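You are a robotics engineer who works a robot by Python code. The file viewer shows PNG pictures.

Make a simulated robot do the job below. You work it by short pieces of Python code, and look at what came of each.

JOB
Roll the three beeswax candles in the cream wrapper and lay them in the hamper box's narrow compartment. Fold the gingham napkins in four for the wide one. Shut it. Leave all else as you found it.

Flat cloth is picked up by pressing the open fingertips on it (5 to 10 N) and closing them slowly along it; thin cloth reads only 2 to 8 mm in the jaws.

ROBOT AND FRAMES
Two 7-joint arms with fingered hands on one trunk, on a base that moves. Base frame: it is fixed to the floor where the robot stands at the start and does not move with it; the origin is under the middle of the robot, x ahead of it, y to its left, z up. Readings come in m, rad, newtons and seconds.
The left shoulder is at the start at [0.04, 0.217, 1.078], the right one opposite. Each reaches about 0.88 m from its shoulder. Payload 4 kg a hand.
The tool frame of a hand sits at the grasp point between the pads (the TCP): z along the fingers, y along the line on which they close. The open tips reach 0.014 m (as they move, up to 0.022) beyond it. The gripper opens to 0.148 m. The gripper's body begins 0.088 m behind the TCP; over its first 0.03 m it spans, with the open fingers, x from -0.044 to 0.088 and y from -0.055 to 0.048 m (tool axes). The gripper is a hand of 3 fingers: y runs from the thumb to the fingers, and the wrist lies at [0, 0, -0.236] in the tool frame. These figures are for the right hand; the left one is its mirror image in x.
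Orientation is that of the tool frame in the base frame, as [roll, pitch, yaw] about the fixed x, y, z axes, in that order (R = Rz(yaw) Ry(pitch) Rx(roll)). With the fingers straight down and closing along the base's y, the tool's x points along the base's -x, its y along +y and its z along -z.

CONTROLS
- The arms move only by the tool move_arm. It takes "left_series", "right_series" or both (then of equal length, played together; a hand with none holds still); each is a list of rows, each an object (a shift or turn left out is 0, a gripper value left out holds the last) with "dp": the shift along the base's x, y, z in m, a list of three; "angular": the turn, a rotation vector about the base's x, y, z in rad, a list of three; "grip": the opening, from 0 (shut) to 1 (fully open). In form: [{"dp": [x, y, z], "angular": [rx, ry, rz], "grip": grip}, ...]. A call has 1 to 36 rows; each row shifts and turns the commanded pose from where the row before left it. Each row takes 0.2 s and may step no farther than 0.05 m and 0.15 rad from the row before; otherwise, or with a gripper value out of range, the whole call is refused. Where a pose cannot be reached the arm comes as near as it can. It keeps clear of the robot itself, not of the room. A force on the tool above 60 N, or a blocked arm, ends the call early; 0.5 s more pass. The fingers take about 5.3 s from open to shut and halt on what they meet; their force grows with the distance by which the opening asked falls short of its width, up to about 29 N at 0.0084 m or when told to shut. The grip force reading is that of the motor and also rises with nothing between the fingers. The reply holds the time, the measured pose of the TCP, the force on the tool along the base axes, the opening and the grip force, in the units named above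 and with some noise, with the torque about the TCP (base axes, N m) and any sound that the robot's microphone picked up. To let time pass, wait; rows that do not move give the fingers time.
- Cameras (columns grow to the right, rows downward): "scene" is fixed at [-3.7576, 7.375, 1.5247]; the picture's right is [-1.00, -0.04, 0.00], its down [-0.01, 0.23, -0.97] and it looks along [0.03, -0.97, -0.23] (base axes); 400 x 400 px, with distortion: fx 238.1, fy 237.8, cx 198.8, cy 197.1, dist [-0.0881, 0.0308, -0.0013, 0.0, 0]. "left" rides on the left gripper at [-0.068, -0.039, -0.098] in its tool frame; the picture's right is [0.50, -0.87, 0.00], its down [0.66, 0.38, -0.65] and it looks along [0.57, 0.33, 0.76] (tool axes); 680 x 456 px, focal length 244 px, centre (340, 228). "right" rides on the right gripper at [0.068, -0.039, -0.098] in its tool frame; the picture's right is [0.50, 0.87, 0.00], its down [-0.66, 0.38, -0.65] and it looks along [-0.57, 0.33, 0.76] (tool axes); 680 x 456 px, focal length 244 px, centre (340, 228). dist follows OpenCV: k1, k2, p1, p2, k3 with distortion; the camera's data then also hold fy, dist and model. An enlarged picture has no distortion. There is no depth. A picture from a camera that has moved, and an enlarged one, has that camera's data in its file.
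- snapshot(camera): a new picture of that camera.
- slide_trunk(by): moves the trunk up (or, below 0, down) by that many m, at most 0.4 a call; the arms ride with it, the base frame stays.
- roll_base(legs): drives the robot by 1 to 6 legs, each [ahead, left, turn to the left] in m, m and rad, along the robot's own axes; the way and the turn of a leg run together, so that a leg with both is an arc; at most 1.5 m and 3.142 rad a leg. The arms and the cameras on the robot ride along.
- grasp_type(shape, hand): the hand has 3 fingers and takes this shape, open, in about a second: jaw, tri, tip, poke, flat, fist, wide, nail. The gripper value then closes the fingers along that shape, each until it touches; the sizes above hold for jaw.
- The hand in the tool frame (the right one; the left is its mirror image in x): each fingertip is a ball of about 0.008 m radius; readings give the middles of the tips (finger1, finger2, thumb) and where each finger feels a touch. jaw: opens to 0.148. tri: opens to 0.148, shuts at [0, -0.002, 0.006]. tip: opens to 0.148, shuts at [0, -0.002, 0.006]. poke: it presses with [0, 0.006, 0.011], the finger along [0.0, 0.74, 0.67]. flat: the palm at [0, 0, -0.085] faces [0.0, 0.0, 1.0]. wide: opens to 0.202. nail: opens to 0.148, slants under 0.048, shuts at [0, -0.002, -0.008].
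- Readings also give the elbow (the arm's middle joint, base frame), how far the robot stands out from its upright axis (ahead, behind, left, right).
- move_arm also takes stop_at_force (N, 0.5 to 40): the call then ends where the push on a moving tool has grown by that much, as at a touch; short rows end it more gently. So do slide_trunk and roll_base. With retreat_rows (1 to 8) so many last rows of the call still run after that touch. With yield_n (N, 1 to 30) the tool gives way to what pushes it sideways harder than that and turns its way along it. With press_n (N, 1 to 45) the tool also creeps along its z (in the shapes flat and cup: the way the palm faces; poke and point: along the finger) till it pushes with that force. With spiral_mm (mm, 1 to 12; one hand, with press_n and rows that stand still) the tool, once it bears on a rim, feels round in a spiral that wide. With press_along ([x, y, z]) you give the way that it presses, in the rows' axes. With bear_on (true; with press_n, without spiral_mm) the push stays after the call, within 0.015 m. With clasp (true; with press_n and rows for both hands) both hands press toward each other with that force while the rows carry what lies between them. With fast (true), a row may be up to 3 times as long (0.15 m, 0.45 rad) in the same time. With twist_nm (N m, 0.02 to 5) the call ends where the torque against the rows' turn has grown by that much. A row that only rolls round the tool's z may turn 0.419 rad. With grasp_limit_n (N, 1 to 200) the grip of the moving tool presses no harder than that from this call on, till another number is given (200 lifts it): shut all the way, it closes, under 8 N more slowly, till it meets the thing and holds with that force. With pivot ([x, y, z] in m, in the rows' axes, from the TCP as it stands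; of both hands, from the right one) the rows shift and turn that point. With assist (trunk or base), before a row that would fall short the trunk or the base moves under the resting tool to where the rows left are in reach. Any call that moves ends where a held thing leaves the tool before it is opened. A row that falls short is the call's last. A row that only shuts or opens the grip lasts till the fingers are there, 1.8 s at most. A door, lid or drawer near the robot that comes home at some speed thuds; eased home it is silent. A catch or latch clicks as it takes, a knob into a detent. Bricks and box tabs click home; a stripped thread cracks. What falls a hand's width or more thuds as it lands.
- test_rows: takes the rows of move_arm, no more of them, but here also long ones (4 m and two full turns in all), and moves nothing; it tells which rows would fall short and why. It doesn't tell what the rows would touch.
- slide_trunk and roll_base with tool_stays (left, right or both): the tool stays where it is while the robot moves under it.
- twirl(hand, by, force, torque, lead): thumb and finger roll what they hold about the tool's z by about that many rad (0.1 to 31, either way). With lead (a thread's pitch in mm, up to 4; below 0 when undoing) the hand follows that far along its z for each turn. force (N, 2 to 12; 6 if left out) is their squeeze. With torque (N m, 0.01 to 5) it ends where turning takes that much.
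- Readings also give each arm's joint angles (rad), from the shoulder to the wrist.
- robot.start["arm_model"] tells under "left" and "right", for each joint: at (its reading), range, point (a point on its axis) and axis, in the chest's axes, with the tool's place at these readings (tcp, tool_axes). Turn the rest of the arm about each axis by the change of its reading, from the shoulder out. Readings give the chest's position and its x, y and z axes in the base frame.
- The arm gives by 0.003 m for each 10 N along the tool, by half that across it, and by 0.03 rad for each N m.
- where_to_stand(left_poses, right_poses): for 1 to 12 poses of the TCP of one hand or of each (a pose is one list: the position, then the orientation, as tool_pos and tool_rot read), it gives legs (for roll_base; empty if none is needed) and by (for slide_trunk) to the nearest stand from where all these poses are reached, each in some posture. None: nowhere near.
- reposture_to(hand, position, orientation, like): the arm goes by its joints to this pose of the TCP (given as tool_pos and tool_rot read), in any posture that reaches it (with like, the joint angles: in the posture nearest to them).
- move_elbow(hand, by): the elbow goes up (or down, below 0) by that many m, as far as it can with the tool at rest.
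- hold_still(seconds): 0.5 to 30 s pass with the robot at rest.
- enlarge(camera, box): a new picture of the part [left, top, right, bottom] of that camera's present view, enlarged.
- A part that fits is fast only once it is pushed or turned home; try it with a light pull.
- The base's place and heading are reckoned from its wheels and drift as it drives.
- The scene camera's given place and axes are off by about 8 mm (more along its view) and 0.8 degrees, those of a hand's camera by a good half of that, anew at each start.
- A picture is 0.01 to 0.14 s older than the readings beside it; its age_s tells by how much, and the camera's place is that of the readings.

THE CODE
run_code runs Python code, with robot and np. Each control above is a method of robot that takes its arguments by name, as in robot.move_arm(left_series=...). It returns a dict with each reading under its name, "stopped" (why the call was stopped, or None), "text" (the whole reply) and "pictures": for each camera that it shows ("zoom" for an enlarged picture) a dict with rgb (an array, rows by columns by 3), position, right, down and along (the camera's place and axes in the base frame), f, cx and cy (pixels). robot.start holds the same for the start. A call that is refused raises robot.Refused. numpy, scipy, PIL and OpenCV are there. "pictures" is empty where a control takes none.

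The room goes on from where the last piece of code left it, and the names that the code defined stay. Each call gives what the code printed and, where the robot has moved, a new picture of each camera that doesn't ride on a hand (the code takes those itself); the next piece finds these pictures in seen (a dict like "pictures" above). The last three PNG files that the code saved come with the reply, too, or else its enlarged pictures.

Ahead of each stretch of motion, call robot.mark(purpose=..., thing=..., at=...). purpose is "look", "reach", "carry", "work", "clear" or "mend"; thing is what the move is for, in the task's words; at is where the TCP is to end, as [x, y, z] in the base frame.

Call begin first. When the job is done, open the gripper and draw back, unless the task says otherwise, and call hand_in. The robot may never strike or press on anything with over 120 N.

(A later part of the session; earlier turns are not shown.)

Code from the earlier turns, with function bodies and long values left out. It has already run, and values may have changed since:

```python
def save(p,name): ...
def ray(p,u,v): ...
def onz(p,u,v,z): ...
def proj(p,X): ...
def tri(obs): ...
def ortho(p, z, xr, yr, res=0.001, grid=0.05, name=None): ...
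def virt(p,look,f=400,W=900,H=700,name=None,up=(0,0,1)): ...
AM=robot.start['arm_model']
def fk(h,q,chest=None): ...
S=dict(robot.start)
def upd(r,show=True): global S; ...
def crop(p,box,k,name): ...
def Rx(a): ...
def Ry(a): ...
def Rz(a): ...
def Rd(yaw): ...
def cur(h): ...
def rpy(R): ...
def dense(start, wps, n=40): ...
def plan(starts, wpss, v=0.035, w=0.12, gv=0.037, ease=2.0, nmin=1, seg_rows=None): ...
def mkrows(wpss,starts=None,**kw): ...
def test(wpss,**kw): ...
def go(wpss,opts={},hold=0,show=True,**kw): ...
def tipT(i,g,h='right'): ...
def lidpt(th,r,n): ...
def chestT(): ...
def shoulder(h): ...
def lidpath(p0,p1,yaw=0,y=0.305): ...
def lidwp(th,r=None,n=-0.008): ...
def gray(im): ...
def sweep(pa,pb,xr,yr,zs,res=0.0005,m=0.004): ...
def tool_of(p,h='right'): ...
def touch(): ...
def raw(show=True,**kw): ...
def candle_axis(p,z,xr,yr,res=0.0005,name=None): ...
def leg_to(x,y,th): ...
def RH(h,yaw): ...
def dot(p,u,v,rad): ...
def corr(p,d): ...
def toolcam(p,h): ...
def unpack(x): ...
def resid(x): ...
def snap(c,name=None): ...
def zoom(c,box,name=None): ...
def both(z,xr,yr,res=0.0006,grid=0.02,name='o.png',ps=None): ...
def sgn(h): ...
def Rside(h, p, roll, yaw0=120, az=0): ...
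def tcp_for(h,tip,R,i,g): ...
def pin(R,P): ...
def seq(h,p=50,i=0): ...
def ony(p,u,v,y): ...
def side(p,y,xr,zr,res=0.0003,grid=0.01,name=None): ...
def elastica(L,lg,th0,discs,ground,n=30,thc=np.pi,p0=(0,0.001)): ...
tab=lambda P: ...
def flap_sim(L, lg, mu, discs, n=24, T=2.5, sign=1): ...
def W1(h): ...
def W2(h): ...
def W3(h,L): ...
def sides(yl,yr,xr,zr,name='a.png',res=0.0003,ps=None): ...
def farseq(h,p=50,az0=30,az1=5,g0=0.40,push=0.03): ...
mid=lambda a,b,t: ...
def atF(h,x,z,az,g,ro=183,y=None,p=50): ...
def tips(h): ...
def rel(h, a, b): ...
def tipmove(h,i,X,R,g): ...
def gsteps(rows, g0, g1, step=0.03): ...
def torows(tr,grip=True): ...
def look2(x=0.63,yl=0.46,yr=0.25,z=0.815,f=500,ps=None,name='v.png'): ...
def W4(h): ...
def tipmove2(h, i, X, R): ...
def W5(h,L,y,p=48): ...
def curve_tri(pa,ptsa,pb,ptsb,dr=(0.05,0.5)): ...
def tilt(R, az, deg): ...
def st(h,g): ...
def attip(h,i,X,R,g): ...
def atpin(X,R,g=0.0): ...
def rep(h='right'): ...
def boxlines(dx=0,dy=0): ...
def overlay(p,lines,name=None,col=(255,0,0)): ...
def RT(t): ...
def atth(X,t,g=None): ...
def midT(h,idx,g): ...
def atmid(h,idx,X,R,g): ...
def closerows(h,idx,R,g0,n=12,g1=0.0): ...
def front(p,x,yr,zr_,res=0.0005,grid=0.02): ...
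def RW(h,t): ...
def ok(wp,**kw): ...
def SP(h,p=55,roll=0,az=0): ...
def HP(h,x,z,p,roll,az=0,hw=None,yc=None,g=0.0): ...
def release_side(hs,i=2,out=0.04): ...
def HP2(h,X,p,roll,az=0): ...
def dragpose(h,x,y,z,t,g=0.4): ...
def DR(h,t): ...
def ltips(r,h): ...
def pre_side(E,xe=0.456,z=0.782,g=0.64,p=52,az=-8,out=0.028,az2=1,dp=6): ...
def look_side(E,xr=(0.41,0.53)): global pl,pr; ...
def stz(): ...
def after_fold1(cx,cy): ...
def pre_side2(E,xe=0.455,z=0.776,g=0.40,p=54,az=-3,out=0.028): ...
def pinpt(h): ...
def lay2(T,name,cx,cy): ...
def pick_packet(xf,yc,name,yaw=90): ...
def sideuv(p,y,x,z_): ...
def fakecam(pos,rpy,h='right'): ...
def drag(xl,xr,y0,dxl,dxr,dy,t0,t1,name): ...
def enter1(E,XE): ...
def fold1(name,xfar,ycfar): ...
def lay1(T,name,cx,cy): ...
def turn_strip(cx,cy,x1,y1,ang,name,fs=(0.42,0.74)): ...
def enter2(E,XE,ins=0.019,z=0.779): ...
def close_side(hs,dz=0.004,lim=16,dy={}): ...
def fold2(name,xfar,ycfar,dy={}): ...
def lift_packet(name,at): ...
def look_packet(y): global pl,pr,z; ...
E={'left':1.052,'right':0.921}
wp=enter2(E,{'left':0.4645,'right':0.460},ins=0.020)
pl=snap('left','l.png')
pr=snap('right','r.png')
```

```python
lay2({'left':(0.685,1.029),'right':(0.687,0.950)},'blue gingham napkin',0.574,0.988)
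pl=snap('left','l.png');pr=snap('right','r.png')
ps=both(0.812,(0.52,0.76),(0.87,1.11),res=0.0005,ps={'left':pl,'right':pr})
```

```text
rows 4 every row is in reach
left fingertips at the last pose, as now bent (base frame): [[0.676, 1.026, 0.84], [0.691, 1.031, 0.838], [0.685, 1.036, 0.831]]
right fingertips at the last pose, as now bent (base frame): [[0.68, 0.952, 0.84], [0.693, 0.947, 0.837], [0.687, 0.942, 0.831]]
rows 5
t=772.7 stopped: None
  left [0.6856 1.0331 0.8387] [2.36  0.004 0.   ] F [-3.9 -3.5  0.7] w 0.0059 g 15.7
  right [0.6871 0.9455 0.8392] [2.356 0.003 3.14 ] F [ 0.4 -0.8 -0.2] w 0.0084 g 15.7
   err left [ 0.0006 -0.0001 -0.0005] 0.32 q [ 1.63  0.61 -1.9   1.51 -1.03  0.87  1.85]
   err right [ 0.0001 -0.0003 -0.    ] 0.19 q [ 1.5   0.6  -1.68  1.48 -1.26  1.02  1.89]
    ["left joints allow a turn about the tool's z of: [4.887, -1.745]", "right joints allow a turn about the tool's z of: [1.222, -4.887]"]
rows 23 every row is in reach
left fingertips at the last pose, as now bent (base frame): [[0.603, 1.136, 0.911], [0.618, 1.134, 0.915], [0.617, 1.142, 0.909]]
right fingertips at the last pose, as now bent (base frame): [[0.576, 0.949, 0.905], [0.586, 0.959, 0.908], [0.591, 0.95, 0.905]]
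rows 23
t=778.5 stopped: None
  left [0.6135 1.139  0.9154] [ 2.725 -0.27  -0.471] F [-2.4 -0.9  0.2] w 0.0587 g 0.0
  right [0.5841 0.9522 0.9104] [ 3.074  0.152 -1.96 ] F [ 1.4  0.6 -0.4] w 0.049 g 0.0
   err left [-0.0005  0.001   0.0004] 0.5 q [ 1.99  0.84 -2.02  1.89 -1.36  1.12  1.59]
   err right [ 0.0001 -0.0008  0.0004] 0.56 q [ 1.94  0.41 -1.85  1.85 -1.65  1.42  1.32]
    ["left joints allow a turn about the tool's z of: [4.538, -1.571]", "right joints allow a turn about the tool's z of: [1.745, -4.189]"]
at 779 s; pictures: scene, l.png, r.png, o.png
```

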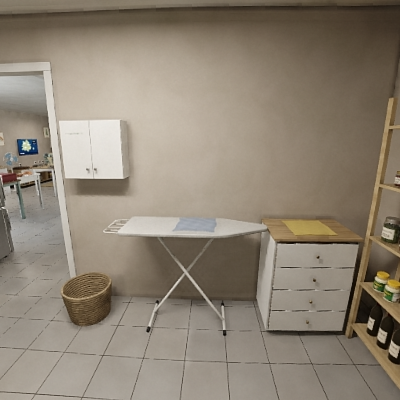

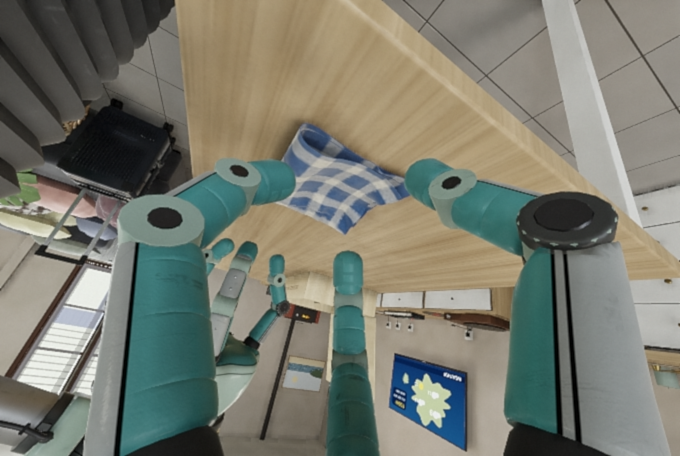

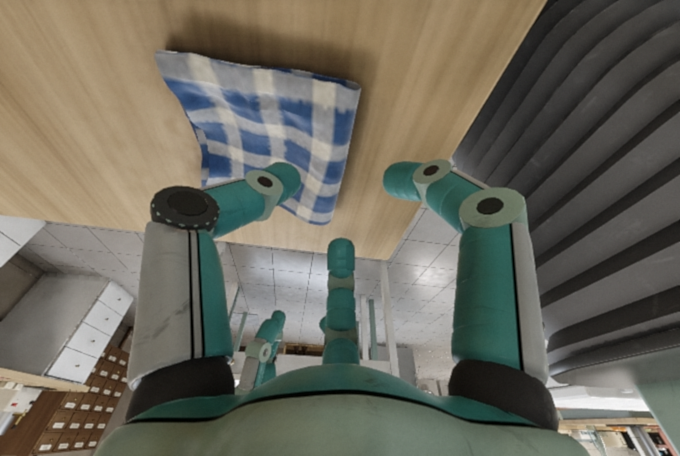

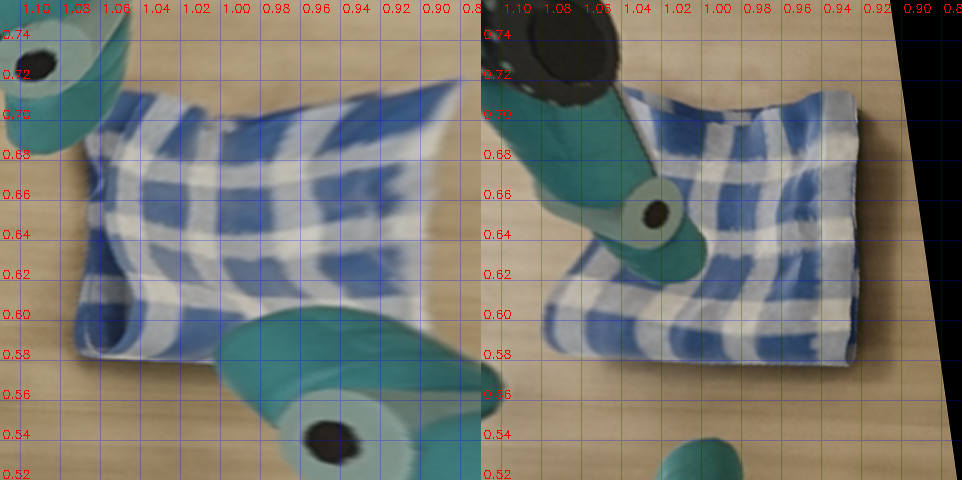

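```python
pick_packet(0.579,0.991,'folded blue gingham napkin',yaw=89)
if S['right_width']>0.009 and S['right_grasp_force']>12: lift_packet('folded blue gingham napkin',[0.895,0.18,0.85])
pl=snap('left','l.png');pr=snap('right','r.png')
```

```text
rows 7 every row is in reach
right fingertips at the last pose, as now bent (base frame): [[0.563, 0.963, 0.812], [0.564, 1.021, 0.813], [0.613, 0.991, 0.814]]
rows 8
t=780.6 stopped: None
  left [0.6135 1.1391 0.9154] [ 2.725 -0.272 -0.471] F [-2.5 -1.1  1.2] w 0.0587 g 0.1
  right [0.5797 0.9916 0.8195] [-3.105  0.007 -1.588] F [1.  1.  0.4] w 0.049 g 0.1
   err right [-0.0006  0.0006  0.    ] 0.41 q [ 1.85  0.17 -2.    1.8  -1.79  1.35  1.16]
    ["right joints allow a turn about the tool's z of: [1.92, -4.189]"]
t=781.9 stopped: None
  left [0.6133 1.1391 0.9154] [ 2.725 -0.272 -0.471] F [-2.7 -0.8  1.2] w 0.0587 g 0.0
  right [0.5798 0.9915 0.8156] [-3.107  0.005 -1.588] F [ 0.4 -0.4  7.6] w 0.0502 g 0.2
w 0.0502 g 0.2 F [0.4, -0.4, 7.6] tips [[0.0286, 0.017, 0.0054], [-0.0288, 0.0158, 0.0062], [0.0, -0.0333, 0.006]] ['right_touch: [[0.026, 0.02, 0.0154], [-0.0263, 0.0206, 0.016], -]'] [0.8095 0.809  0.8108]
t=784.4 stopped: None
  left [0.6133 1.1391 0.9155] [ 2.725 -0.272 -0.471] F [-3.2 -1.3  0.7] w 0.0587 g 0.1
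  right [0.6033 0.992  0.8139] [-3.103  0.007 -1.59 ] F [-0.9  0.6  5.8] w 0.0137 g 18.1
w 0.0137 g 18.1 F [-0.9, 0.6, 5.8] tips [[0.0051, 0.0046, 0.0013], [-0.0049, 0.0045, 0.0016], [0.0001, -0.0103, 0.0034]] [] [0.8124 0.8122 0.8109]
rows 10 every row is in reach
right fingertips at the last pose, as now bent (base frame): [[0.677, 0.924, 0.999], [0.672, 0.933, 0.999], [0.687, 0.937, 0.997]]
rows 11
t=787.3 stopped: None
  left [0.6137 1.1393 0.9152] [ 2.725 -0.27  -0.471] F [-3.1 -1.9  0.2] w 0.0587 g 0.0
  right [0.6791 0.9317 1.0007] [ 3.138 -0.004 -1.011] F [1.5 1.1 0. ] w 0.0131 g 17.9
   err right [ 0.0008 -0.0003 -0.0032] 0.32 q [ 2.1   0.2  -1.99  1.28 -1.53  1.77 -0.18]
    ["right joints allow a turn about the tool's z of: [3.142, -2.793]"]
w 0.0131 g 17.9 F [1.5, 1.1, 0.0] tips [[0.0051, 0.0046, 0.0013], [-0.0053, 0.0051, 0.0009], [0.0001, -0.0109, 0.004]] [] [0.9994 0.9998 0.9967]
at 787 s; pictures: scene, l.png, r.png
```

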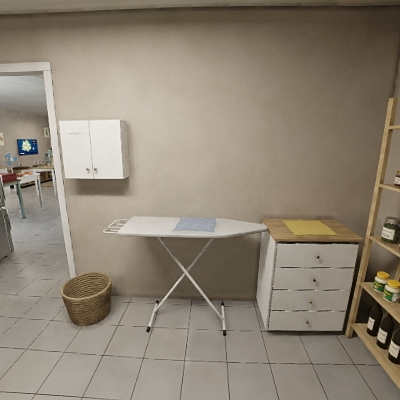

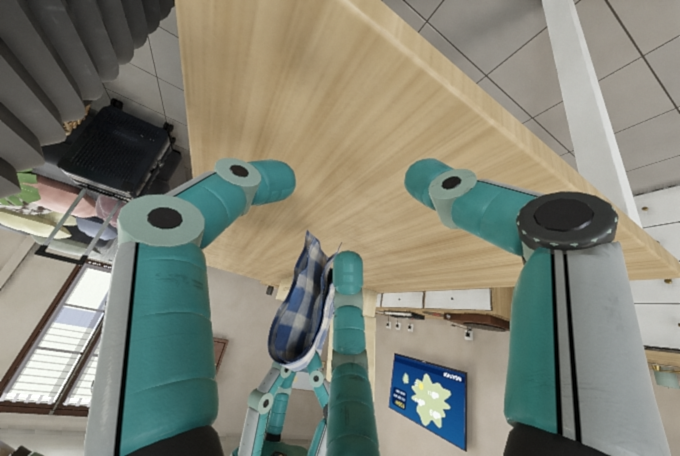

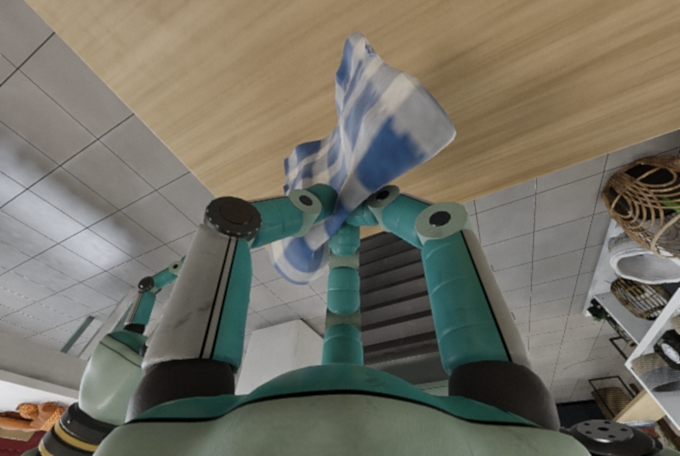

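```python
r=robot.roll_base(legs=[leg_to(0.175,0.46,0.6)]);upd(r);print(S['robot x, y, heading'],shoulder('right'))
R1=tilt(Rd(178),180,2)
wp={'right':[((0.79,0.55,1.04),tilt(Rd(168),180,2)),((0.885,0.36,1.04),R1),((0.892,0.275,1.03),R1)]}
if ok(wp,starts=st('right',0.0)):
    r=go(wp,starts=st('right',0.0),v=0.035);look_packet(0.275)
    im=ortho(pr,0.889,(0.77,1.11),(0.08,0.51),res=0.0005,grid=0.02,name='o.png')
```

```text
t=791.5 stopped: None
  left [0.4894 0.8481 0.9149] [ 2.73  -0.274  0.15 ] F [-1.9 -2.8 -0.1] w 0.0587 g 0.0
  right [0.6628 0.7176 1.001 ] [ 3.136 -0.005 -0.389] F [0.8 1.3 0.2] w 0.0131 g 17.6
[0.1793, 0.4478, 0.611] [0.3398 0.2929 1.078 ]
rows 17 every row is in reach
right fingertips at the last pose, as now bent (base frame): [[0.898, 0.268, 1.028], [0.887, 0.268, 1.028], [0.893, 0.284, 1.026]]
rows 17
t=796.1 stopped: None
  left [0.4909 0.8453 0.9156] [ 2.733 -0.274  0.148] F [-0.6 -2.7  0.4] w 0.0587 g 0.1
  right [0.8925 0.2735 1.0295] [-3.138 -0.033 -0.04 ] F [ 0.5  1.4 -0.1] w 0.0131 g 18.1
   err right [ 0.0005 -0.0015 -0.0005] 0.33 q [ 2.35  1.04 -2.23  1.16 -2.    2.13 -1.64]
    ["right joints allow a turn about the tool's z of: [5.061, -1.396]"]
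[233.4937 303.8155]
[0.4012 0.8995 0.9638]
at 796 s; pictures: scene, a.png, z.png, o.png
```

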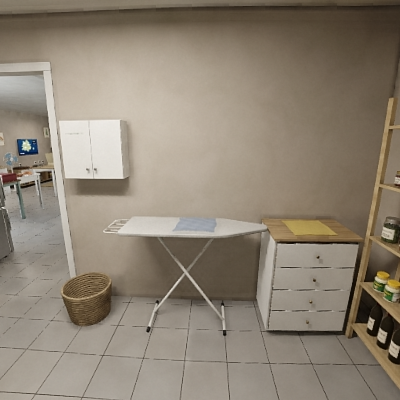

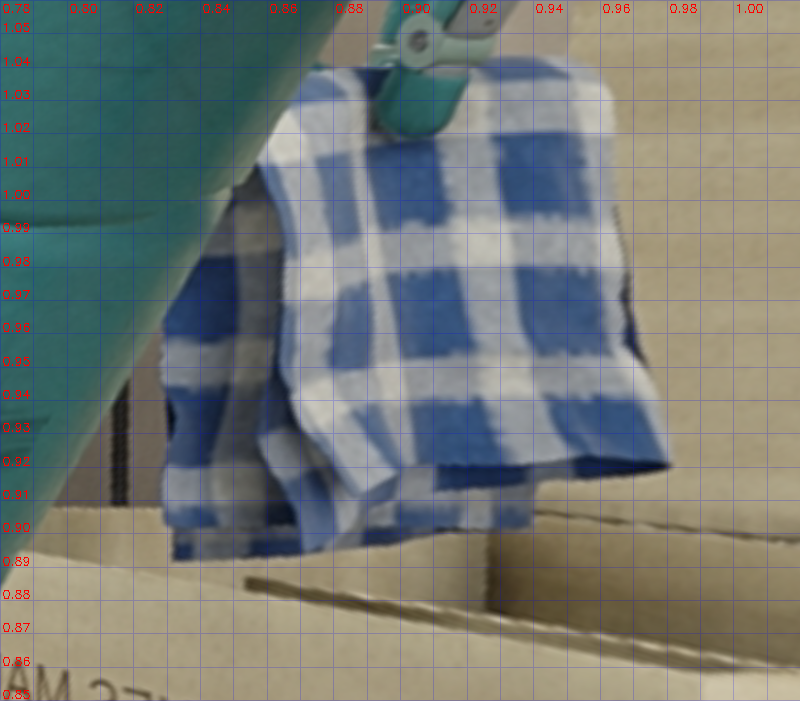

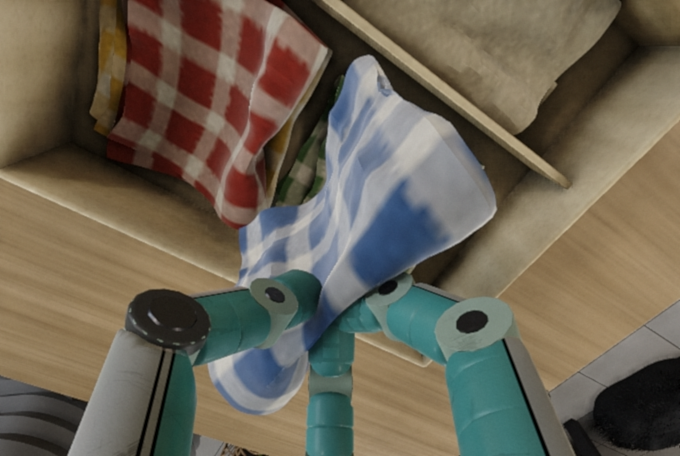

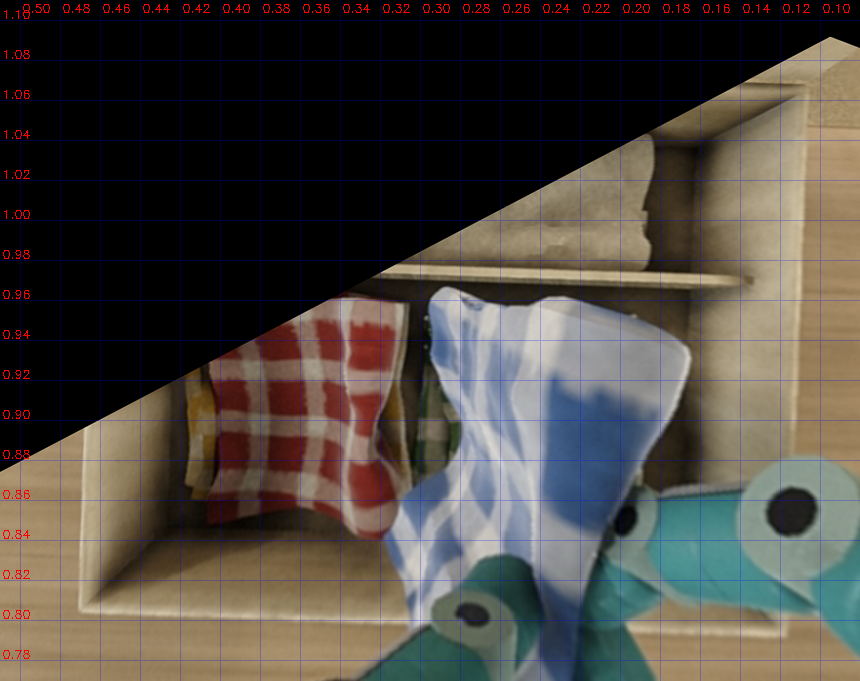

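```python
robot.mark(purpose='carry',thing='folded blue gingham napkin',at=[0.886,0.176,0.848])
R1=tilt(Rd(178),180,1);R2=tilt(R1,270,10)
wp={'right':[((0.889,0.280,0.995),R1),((0.889,0.286,0.955),R1),((0.887,0.228,0.904),tilt(R1,270,7)),((0.8855,0.176,0.847),R2)]}
if ok(wp,starts=st('right',0.0)):
    r=go(wp,starts=st('right',0.0),v=0.018)
    pr=snap('right','r.png');rep()
    im=ortho(pr,0.826,(0.78,1.0),(0.10,0.40),res=0.0004,grid=0.02,name='o.png')
```

```text
rows 9 every row is in reach
right fingertips at the last pose, as now bent (base frame): [[0.891, 0.171, 0.844], [0.88, 0.171, 0.844], [0.886, 0.187, 0.845]]
rows 15
t=800.0 stopped: None
  left [0.4909 0.8454 0.9156] [ 2.733 -0.274  0.148] F [-0.5 -2.8  0.4] w 0.0587 g 0.0
  right [0.8856 0.1762 0.8472] [-2.969 -0.016 -0.033] F [0.2 1.  0.5] w 0.0131 g 17.7
   err right [0.0001 0.0002 0.0002] 0.4 q [ 2.01  1.4  -2.11  1.24 -1.83  1.68 -1.64]
    ["right joints allow a turn about the tool's z of: [4.538, -1.222]"]
w 0.0131 g 17.7 F [0.2, 1.0, 0.5] tips [[0.0051, 0.0046, 0.0013], [-0.0053, 0.0051, 0.0009], [0.0001, -0.0109, 0.004]] [] [0.8452 0.8454 0.8451]
at 800 s; pictures: scene, r.png, o.png
```

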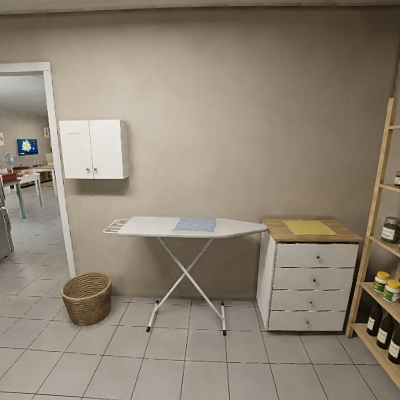

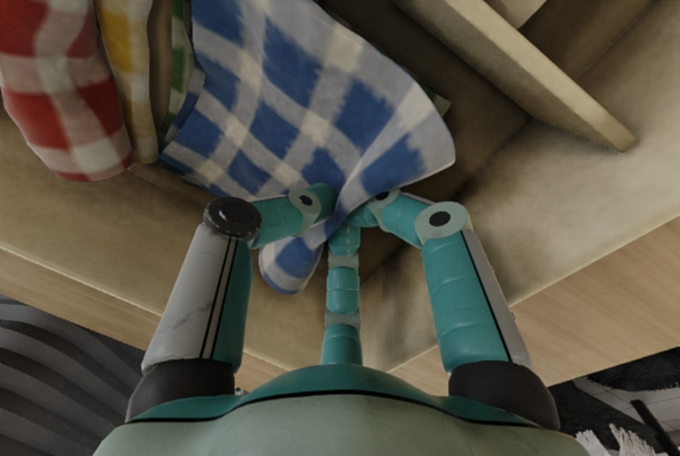

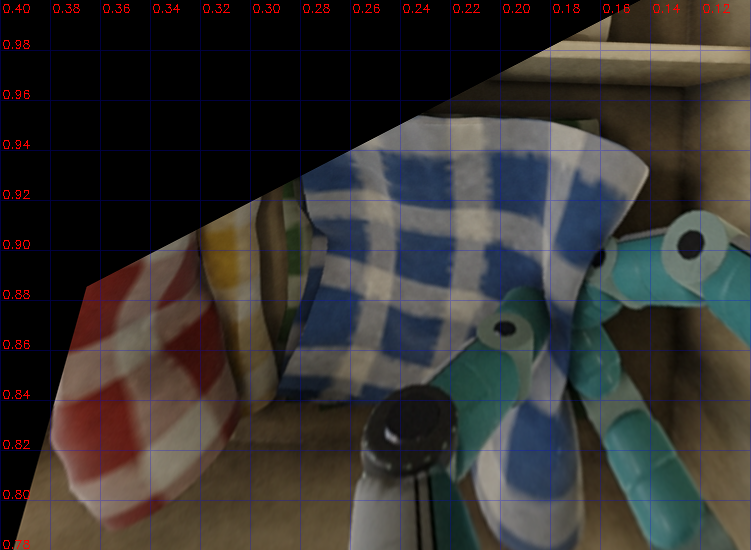

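```python
robot.mark(purpose='clear',thing='folded blue gingham napkin',at=[0.92,0.27,1.04])
c=cur('right')
wp={'right':[(c[0]+[0,0.001,-0.001],c[1],0.27),(c[0]+[0,-0.002,0.035],c[1],0.31),((0.886,0.185,0.935),tilt(Rd(175),235,7),0.34),((0.92,0.27,1.04),Ry(-20)@Rd(155),0.45)]}
if ok(wp,starts=st('right',0.06)):
    r=go(wp,starts=st('right',0.06),v=0.025)
    pr=snap('right','r.png');rep();pA=pr;zA=zoom('right',[140,0,560,280],'z.png')
    im=ortho(pr,0.84,(0.77,1.10),(0.08,0.50),res=0.0005,grid=0.02,name='o.png')
```

```text
rows 15 every row is in reach
right fingertips at the last pose, as now bent (base frame): [[0.923, 0.263, 1.039], [0.914, 0.268, 1.036], [0.926, 0.28, 1.038]]
rows 17
t=804.9 stopped: None
  left [0.4908 0.8451 0.9158] [ 2.733 -0.274  0.148] F [-0.6 -3.   0.5] w 0.0587 g 0.1
  right [0.9199 0.2699 1.0404] [-2.984 -0.309 -0.463] F [0.  1.8 0.3] w 0.0655 g 0.0
   err right [-0.0001 -0.0001  0.0004] 0.45 q [ 2.27  1.19 -1.94  1.42 -2.28  2.   -1.03]
    ["right joints allow a turn about the tool's z of: [4.363, -2.094]"]
w 0.0655 g 0.0 F [0.0, 1.8, 0.3] tips [[0.0352, 0.0199, 0.0062], [-0.0361, 0.0207, 0.0065], [0.0, -0.0424, 0.0052]] [] [1.0423 1.0202 1.0418]
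at 805 s; pictures: scene, r.png, z.png, o.png
```

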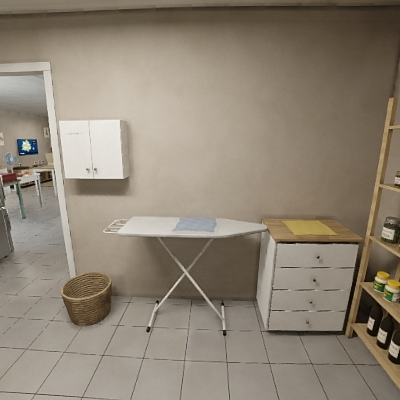

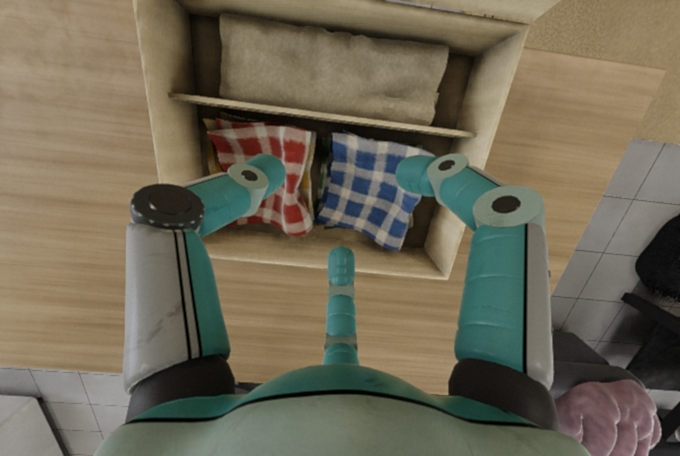

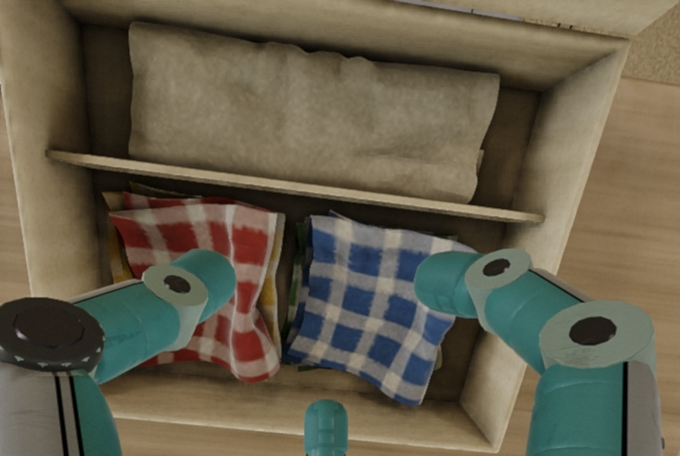

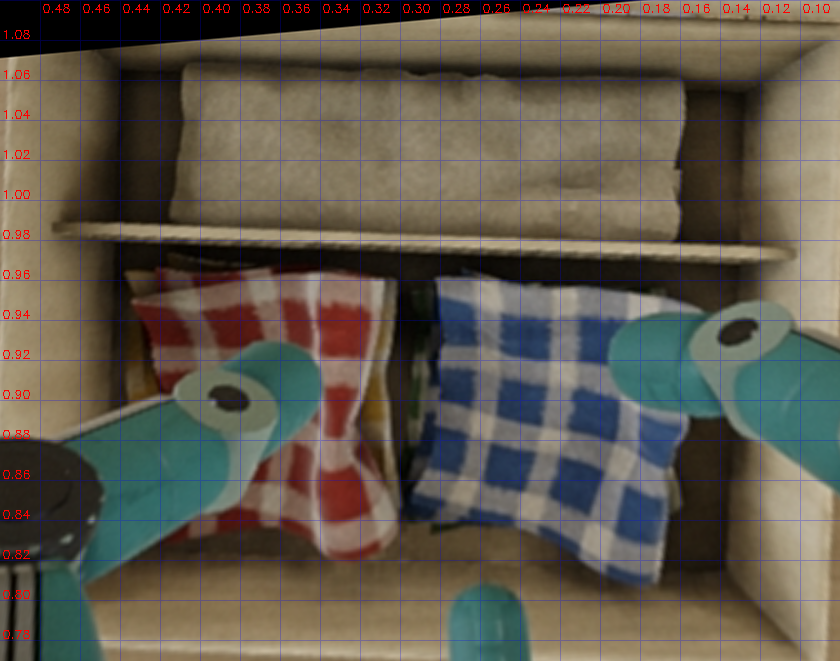

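```python
Hg=np.array([1.073,0.2855,0.890]);PSI=-2.0
def lp(th,r,n,lat=0.0):
    a=np.radians(th);return Hg+Rz(PSI)@(r*np.array([-np.cos(a),0,np.sin(a)])+n*np.array([np.sin(a),0,np.cos(a)])+np.array([0,lat,0]))
def RL(delta): return Rz(PSI)@Ry(-(90-delta))@Rd(150)
GL=0.66
def up_pose(th,r,n,delta,g=GL): return atmid('right',(0,2),lp(th,r,n),RL(delta),g)
def low_pose(th,r,n,delta,g=GL): return attip('right',1,lp(th,r,n),RL(delta),g)
def lidc(X,th):
    a=np.radians(th);v=Rz(PSI).T@(np.array(X)-Hg);return np.round([v@[-np.cos(a),0,np.sin(a)],v@[np.sin(a),0,np.cos(a)],v[1]],4)
P=up_pose(100,0.273,0.021,36);print(P[0],[lidc(P[0]+P[1]@tipT(i,GL),100) for i in range(3)])
pre=up_pose(100,0.302,-0.03,36)
full={'right':[pre,up_pose(100,0.293,0.018,36),P,up_pose(88,0.273,0.021,24),up_pose(76,0.273,0.021,12),low_pose(55,0.25,-0.008,17,0.55),low_pose(30,0.275,-0.008,25,0.55),low_pose(0,0.285,-0.008,35,0.55)]}
ok(full)
robot.mark(purpose='reach',thing='hamper box lid',at=[float(v) for v in P[0]])
wp={'right':[pre]}
if ok(wp):
    r=go(wp,v=0.03)
    pr=snap('right');pl=snap('left')
    def lidlines(th):
        L_=[]
        for n in (0,0.007):
            L_+=[(lp(th,0.275,n,-0.179),lp(th,0.275,n,0.176)),(lp(th,0,n,-0.179),lp(th,0.275,n,-0.179)),(lp(th,0,n,0.176),lp(th,0.275,n,0.176))]
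        L_+=[(lp(th,0.292,0,-0.024),lp(th,0.292,0,0.024))]
        return L_
    overlay(pr,lidlines(100),'r.png')
    uv,_=proj(pl,lp(100,0.2,0));print(uv)
    z=zoom('left',[uv[0]-70,uv[1]-60,uv[0]+70,uv[1]+60]);q=virt(z,lp(100,0.2,0),f=1800,W=900,H=700);overlay(q,lidlines(100),'l.png')
```

```text
[1.1195 0.2839 1.1357] [array([ 0.273 ,  0.021 , -0.0492]), array([ 0.1964, -0.0164, -0.    ]), array([0.273 , 0.021 , 0.0492])]
rows 24 right hand would fall short: row 13, 18, 20, 22 (row 13: joint 3, 5 at its end (1 is at the shoulder); short by 0.018 m and 0.035 rad; another posture of the arm reaches the last pose; with assist the robot looks for a place from which the rows are in reach)
right fingertips at the last pose, as now bent (base frame): [[0.827, 0.259, 0.938], [0.792, 0.295, 0.887], [0.83, 0.33, 0.939]]
rows 8 every row is in reach
right fingertips at the last pose, as now bent (base frame): [[1.09, 0.25, 1.186], [1.055, 0.285, 1.135], [1.093, 0.321, 1.186]]
rows 9
t=807.2 stopped: None
  left [0.4908 0.8454 0.9156] [ 2.731 -0.274  0.148] F [-0.6 -2.9  0.6] w 0.0587 g 0.1
  right [1.0745 0.2857 1.1728] [-2.546 -0.78  -0.805] F [0.9 2.3 0.9] w 0.0973 g 0.0
   err right [ 0.0002  0.0002 -0.0004] 0.37 q [ 2.18  0.99 -1.8   1.04 -2.43  1.45 -0.8 ]
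    ["right joints allow a turn about the tool's z of: [4.014, -2.269]"]
[269.6913 358.7698]
at 807 s; pictures: scene, r.png, l.png
```

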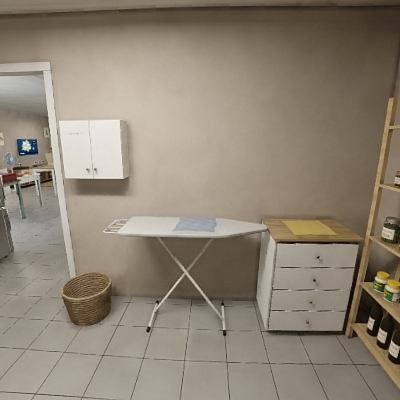

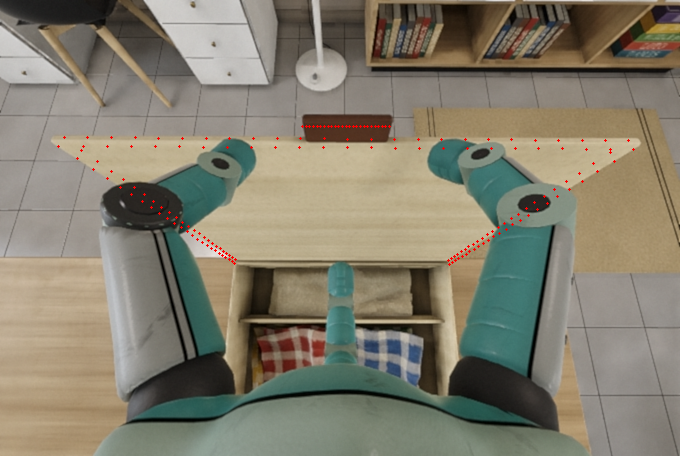

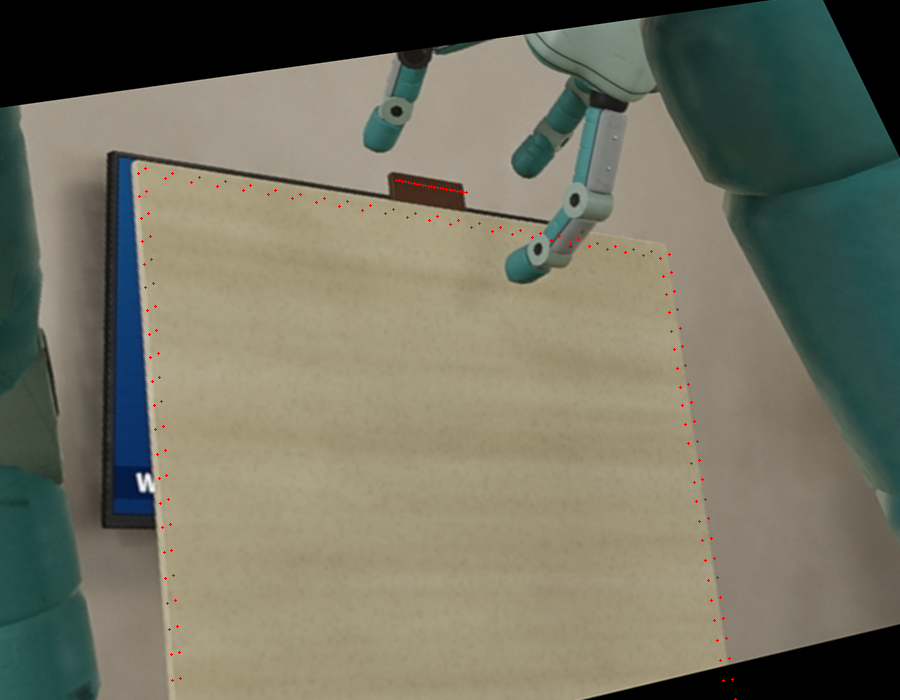

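```python
def qz(u,v): return (q,u,v)
for a_,b_ in [((389,174),(303,114)),((462,183),(393,116)),((133,161),(52,140)),((665,245),(640,142))]:
    X,e=tri([qz(*a_),(pr,*b_)]);print(np.round(X,4),lidc(X,100),e)
print([np.round(x,2) for x in AM['right']['range']])
def RL(delta,yaw=0): return Rz(PSI+yaw)@Ry(-(90-delta))@Rd(150)
def up_pose(th,r,n,delta,g=GL,yaw=0): return atmid('right',(0,2),lp(th,r,n),RL(delta,yaw),g)
def low_pose(th,r,n,delta,g=GL,yaw=0): return attip('right',1,lp(th,r,n),RL(delta,yaw),g)
for ds,ys in [((30,28,28,30,35),(0,0,0,0,0)),((28,22,22,28,38),(0,5,12,18,20)),((28,22,22,28,38),(0,-5,-12,-18,-20)),((33,33,36,40,45),(0,0,0,0,0))]:
    full={'right':[up_pose(100,0.296,0.018,36),up_pose(100,0.276,0.021,36),up_pose(88,0.276,0.021,ds[0],yaw=ys[0]),up_pose(76,0.276,0.021,ds[1],yaw=ys[1]),low_pose(55,0.25,-0.008,ds[2],0.55,ys[2]),low_pose(30,0.275,-0.008,ds[3],0.55,ys[3]),low_pose(0,0.285,-0.008,ds[4],0.55,ys[4])]}
    print(ds,ys);ok(full)
```

```text
[1.1296 0.3074 1.1813] [0.2965 0.0044 0.0239] [array([1.3, 0.7]), array([-1.2, -1. ])]
[1.1255 0.2591 1.1831] [ 0.2979  0.0017 -0.0246] [array([1.4, 0.4]), array([-1.1, -1. ])]
[1.1302 0.4635 1.1632] [0.2779 0.0027 0.1799] [array([1.4, 2.2]), array([-3. , -1.1])]
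[1.1156 0.107  1.1664] [ 0.2806  0.0001 -0.1769] [array([-0.2,  0.1]), array([0.3, 0.1])]
[array([-1.15,  2.97]), array([-0.4 ,  2.57]), array([-2.57,  2.57]), array([0.03, 2.51]), array([-2.86,  2.86]), array([-2.86,  2.86]), array([-3.,  3.])]
(30, 28, 28, 30, 35) (0, 0, 0, 0, 0)
rows 18 right hand would fall short: row 14, 15, 16, 17 (row 14: joint 3, 5 at its end (1 is at the shoulder); short by 0.033 m and 0.017 rad; another posture of the arm reaches the last pose; with assist the robot looks for a place from which the rows are in reach)
right fingertips at the last pose, as now bent (base frame): [[0.831, 0.245, 0.945], [0.784, 0.296, 0.876], [0.834, 0.343, 0.945]]
(28, 22, 22, 28, 38) (0, 5, 12, 18, 20)
rows 18 every row is in reach
right fingertips at the last pose, as now bent (base frame): [[0.848, 0.263, 0.943], [0.784, 0.294, 0.876], [0.818, 0.357, 0.943]]
(28, 22, 22, 28, 38) (0, -5, -12, -18, -20)
rows 18 right hand would fall short: row 11, 12, 14, 16 (row 11: joint 3, 5 at its end (1 is at the shoulder); short by 0.026 m and 0.017 rad; another posture of the arm reaches the last pose; with assist the robot looks for a place from which the rows are in reach)
right fingertips at the last pose, as now bent (base frame): [[0.814, 0.232, 0.943], [0.784, 0.297, 0.876], [0.851, 0.323, 0.943]]
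(33, 33, 36, 40, 45) (0, 0, 0, 0, 0)
rows 18 every row is in reach
right fingertips at the last pose, as now bent (base frame): [[0.841, 0.244, 0.936], [0.783, 0.296, 0.876], [0.845, 0.342, 0.937]]
at 807 s; pictures: scene
```

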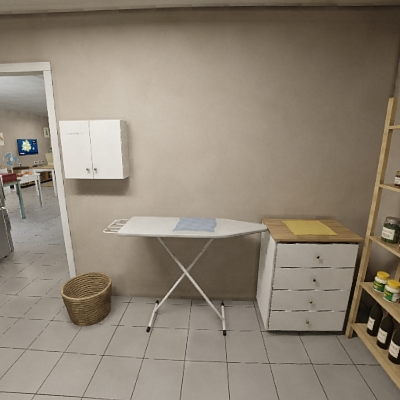

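```python
wp={'right':[up_pose(100,0.297,0.014,36),up_pose(100,0.277,0.023,36)]}
w2={'right':[up_pose(90,0.276,0.022,29,0.62),up_pose(79,0.277,0.022,23,0.57,yaw=2)]}
for th,P in ((90,w2['right'][0]),(79,w2['right'][1])): print([lidc(P[0]+P[1]@tipT(i,P[2]),th) for i in range(3)])
if ok({'right':wp['right']+w2['right']}):
    r=go(wp,v=0.015);rep()
    pl=snap('left');uv,_=proj(pl,lp(100,0.24,0));z=zoom('left',[uv[0]-50,uv[1]-40,uv[0]+50,uv[1]+40]);virt(z,lp(100,0.25,0),f=2500,W=900,H=700,name='l.png')
    pr=snap('right','r.png')
```

```text
[array([ 0.276 ,  0.022 , -0.0467]), array([ 0.2053, -0.0172, -0.    ]), array([0.276 , 0.022 , 0.0467])]
[array([ 0.2767,  0.0235, -0.0434]), array([ 0.2146, -0.0201, -0.001 ]), array([0.2773, 0.0205, 0.0434])]
rows 7 every row is in reach
right fingertips at the last pose, as now bent (base frame): [[1.043, 0.237, 1.169], [1.01, 0.287, 1.091], [1.043, 0.335, 1.169]]
rows 7
t=809.0 stopped: None
  left [0.4908 0.8453 0.9157] [ 2.733 -0.274  0.148] F [-0.6 -2.8  0.6] w 0.0587 g 0.1
  right [1.1223 0.2837 1.1404] [-2.531 -0.777 -0.817] F [1.7 2.3 3. ] w 0.0975 g 0.1
   err right [ 0.0001 -0.0001  0.0011] 0.32 q [ 2.03  0.9  -1.73  0.75 -2.32  1.26 -0.87]
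    ["right joints allow a turn about the tool's z of: [4.014, -2.094]"]
w 0.0975 g 0.1 F [1.7, 2.3, 3.0] tips [[0.0496, 0.0277, 0.007], [-0.0487, 0.0285, 0.0058], [0.0004, -0.0581, 0.0057]] ['right_touch: [-, -, [-0.0056, -0.0555, -0.0112]]'] [1.1598 1.0912 1.1611]
at 809 s; pictures: scene, l.png, r.png
```

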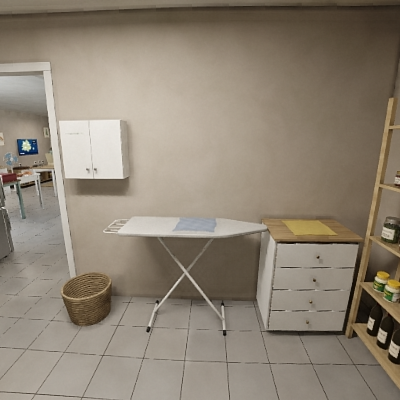

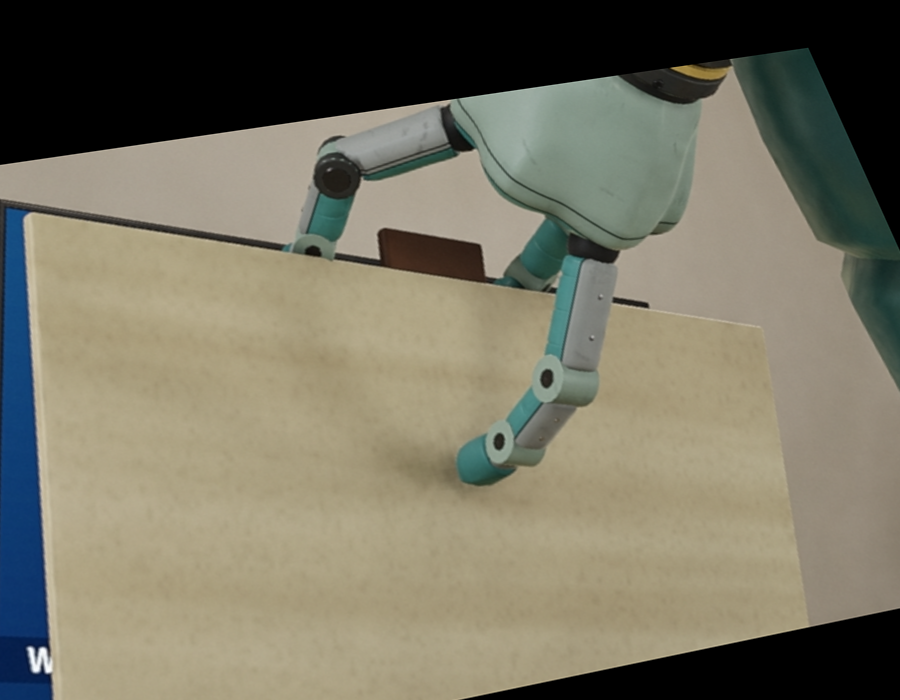

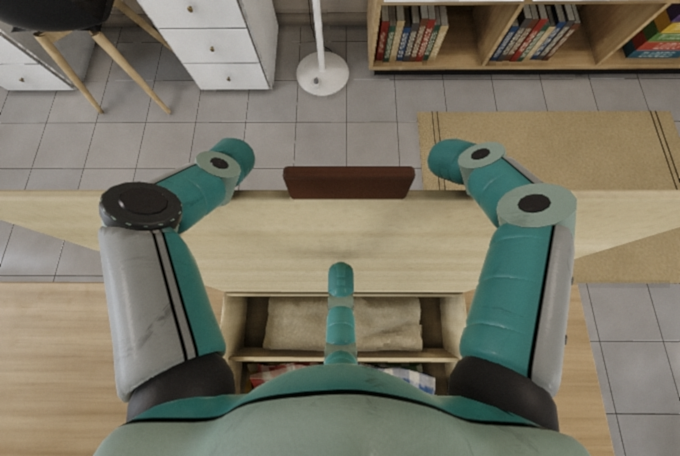

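```python
robot.mark(purpose='work',thing='hamper box lid',at=[0.80,0.29,0.91])
w2={'right':[up_pose(90,0.277,0.023,29,0.63),up_pose(79,0.279,0.023,23,0.58,yaw=2)]}
r=go(w2,v=0.012,w=0.06,starts=st('right',GL));rep()
pl=snap('left');uv,_=proj(pl,lp(80,0.2,0));z=zoom('left',[uv[0]-70,uv[1]-55,uv[0]+70,uv[1]+55]);q=virt(z,lp(80,0.2,0),f=1600,W=900,H=700);overlay(q,lidlines(79),'l.png')
pr=snap('right','r.png')
```

```text
rows 10
t=811.5 stopped: None
  left [0.4909 0.8455 0.9156] [ 2.731 -0.274  0.148] F [-0.9 -3.1  0.4] w 0.0587 g 0.0
  right [1.0269 0.2865 1.146 ] [-2.279 -0.915 -0.977] F [1.4 2.5 1. ] w 0.08 g 0.0
   err right [ 0.     -0.0001 -0.0012] 0.53 q [ 2.14  1.25 -1.79  1.6  -2.74  1.42 -0.44]
    ["right joints allow a turn about the tool's z of: [3.491, -2.793]"]
w 0.08 g 0.0 F [1.4, 2.5, 1.0] tips [[0.041, 0.0233, 0.0061], [-0.0411, 0.0228, 0.0062], [-0.0004, -0.0486, 0.006]] [] [1.1653 1.1004 1.1658]
at 811 s; pictures: scene, l.png, r.png
```

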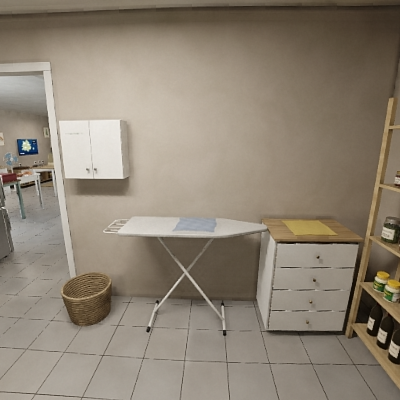

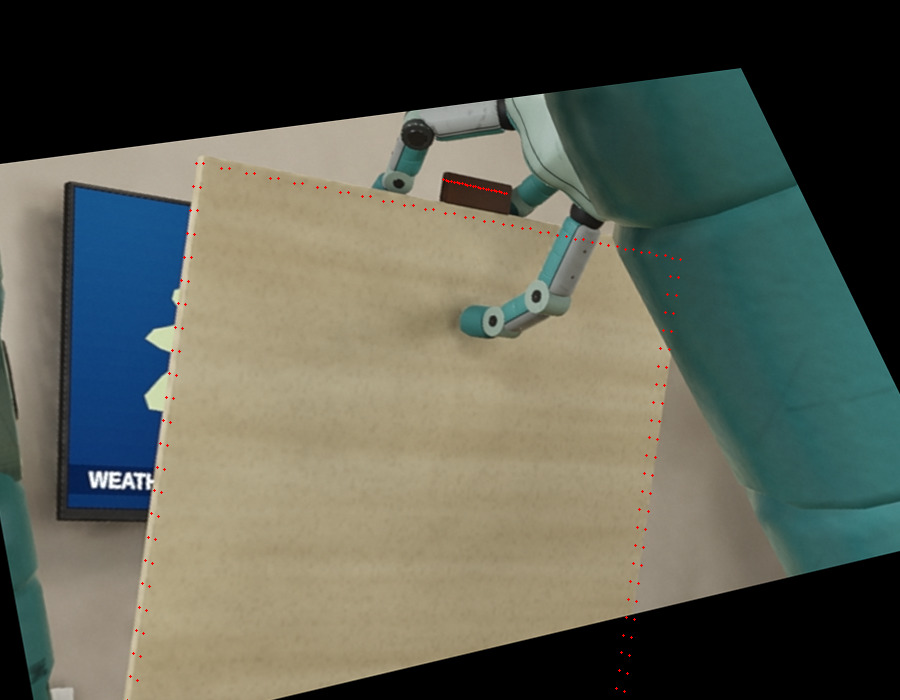

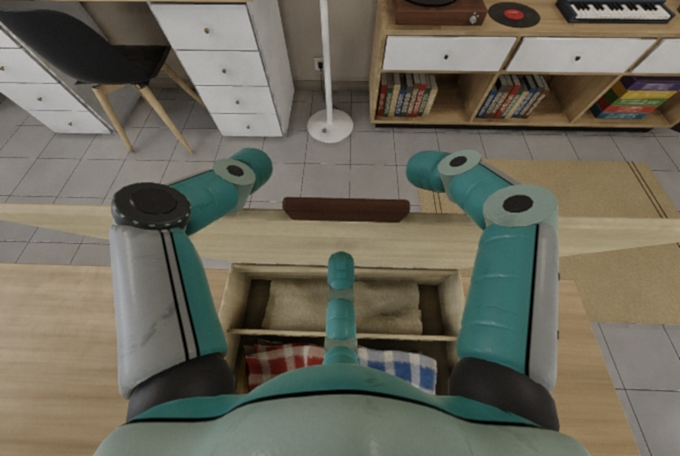

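```python
w3={'right':[low_pose(70,0.234,-0.015,27,0.41),low_pose(60,0.250,-0.011,31,0.30),low_pose(50,0.260,-0.010,34,0.29),low_pose(40,0.269,-0.009,37,0.29),low_pose(30,0.276,-0.008,39,0.29),low_pose(19,0.282,-0.008,41,0.29),low_pose(8,0.286,-0.008,43,0.31)]}
for th,P in zip((70,60,50,40,30,19,8),w3['right']): print(th,[lidc(P[0]+P[1]@tipT(i,P[2]),th) for i in range(3)])
if ok({'right':w3['right']+[low_pose(0,0.286,-0.014,45,0.36)]},starts=st('right',0.55)):
    r=go(w3,v=0.016,w=0.06,starts=st('right',0.55));rep()
    pl=snap('left');uv,_=proj(pl,lp(8,0.2,0));z=zoom('left',[uv[0]-80,uv[1]-60,uv[0]+80,uv[1]+60]);q=virt(z,lp(8,0.22,0),f=1500,W=900,H=700);overlay(q,lidlines(8),'l.png')
    pr=snap('right','r.png')
```

```text
70 [array([ 0.2732,  0.0271, -0.0332]), array([ 0.234, -0.015, -0.   ]), array([0.2732, 0.0271, 0.0332])]
60 [array([ 0.272 ,  0.0286, -0.0262]), array([ 0.25 , -0.011, -0.   ]), array([0.272 , 0.0286, 0.0262])]
50 [array([ 0.2722,  0.0325, -0.0255]), array([ 0.26, -0.01, -0.  ]), array([0.2722, 0.0325, 0.0255])]
40 [array([ 0.2713,  0.0351, -0.0255]), array([ 0.269, -0.009, -0.   ]), array([0.2713, 0.0351, 0.0255])]
30 [array([ 0.2691,  0.0356, -0.0255]), array([ 0.276, -0.008,  0.   ]), array([0.2691, 0.0356, 0.0255])]
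19 [array([ 0.2654,  0.033 , -0.0255]), array([ 0.282, -0.008,  0.   ]), array([0.2654, 0.033 , 0.0255])]
8 [array([ 0.2594,  0.03  , -0.0268]), array([ 0.286, -0.008,  0.   ]), array([0.2594, 0.03  , 0.0268])]
rows 18 right hand would fall short: row 17 (row 17: joint 3, 5 at its end (1 is at the shoulder); short by 0.024 m and 0.0 rad; another posture of the arm reaches the last pose; with assist the robot looks for a place from which the rows are in reach)
right fingertips at the last pose, as now bent (base frame): [[0.827, 0.253, 0.917], [0.778, 0.296, 0.867], [0.83, 0.336, 0.918]]
at 811 s; pictures: scene
```

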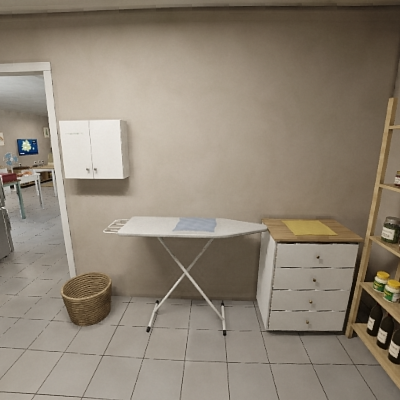

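```python
w3={'right':[low_pose(70,0.234,-0.015,27,0.41,4),low_pose(60,0.250,-0.011,31,0.30,6),low_pose(50,0.260,-0.010,34,0.29,8),low_pose(40,0.269,-0.009,37,0.29,10),low_pose(30,0.276,-0.008,39,0.29,12),low_pose(19,0.282,-0.008,42,0.29,14),low_pose(8,0.286,-0.008,45,0.32,15)]}
w4={'right':[low_pose(0,0.286,-0.010,47,0.38,15),low_pose(0,0.292,-0.022,48,0.5,15),low_pose(0,0.315,-0.024,52,0.68,15),low_pose(0,0.322,0.04,62,0.8,15),((0.78,0.28,1.03),RL(72,15),0.9)]}
if ok({'right':w3['right']+w4['right']},starts=st('right',0.55)):
    r=go(w3,v=0.016,w=0.06,starts=st('right',0.55));rep()
    pl=snap('left');uv,_=proj(pl,lp(8,0.2,0));z=zoom('left',[uv[0]-80,uv[1]-60,uv[0]+80,uv[1]+60]);q=virt(z,lp(8,0.22,0),f=1500,W=900,H=700);overlay(q,lidlines(8),'l.png')
    pr=snap('right','r.png')
```

```text
rows 32 every row is in reach
right fingertips at the last pose, as now bent (base frame): [[0.813, 0.245, 1.032], [0.738, 0.27, 1.01], [0.795, 0.327, 1.032]]
rows 24
t=816.7 stopped: None
  left [0.4909 0.8454 0.9156] [ 2.733 -0.274  0.148] F [-0.8 -3.2  0.5] w 0.0587 g 0.0
  right [0.8059 0.2992 0.9487] [-2.672 -0.667 -0.461] F [ 1.2  2.1 -0.1] w 0.0486 g 0.0
   err right [-0.0006 -0.0003  0.0002] 0.53 q [ 2.03  1.63 -1.85  2.39 -2.68  1.65 -0.37]
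    ["right joints allow a turn about the tool's z of: [3.316, -2.618]"]
w 0.0486 g 0.0 F [1.2, 2.1, -0.1] tips [[0.0267, 0.0159, 0.0056], [-0.0278, 0.0163, 0.0061], [-0.0001, -0.0313, 0.0048]] ['right_touch: [-, [-0.0239, 0.0146, 0.0014], -]'] [0.9556 0.9214 0.9564]
at 817 s; pictures: scene, l.png, r.png
```

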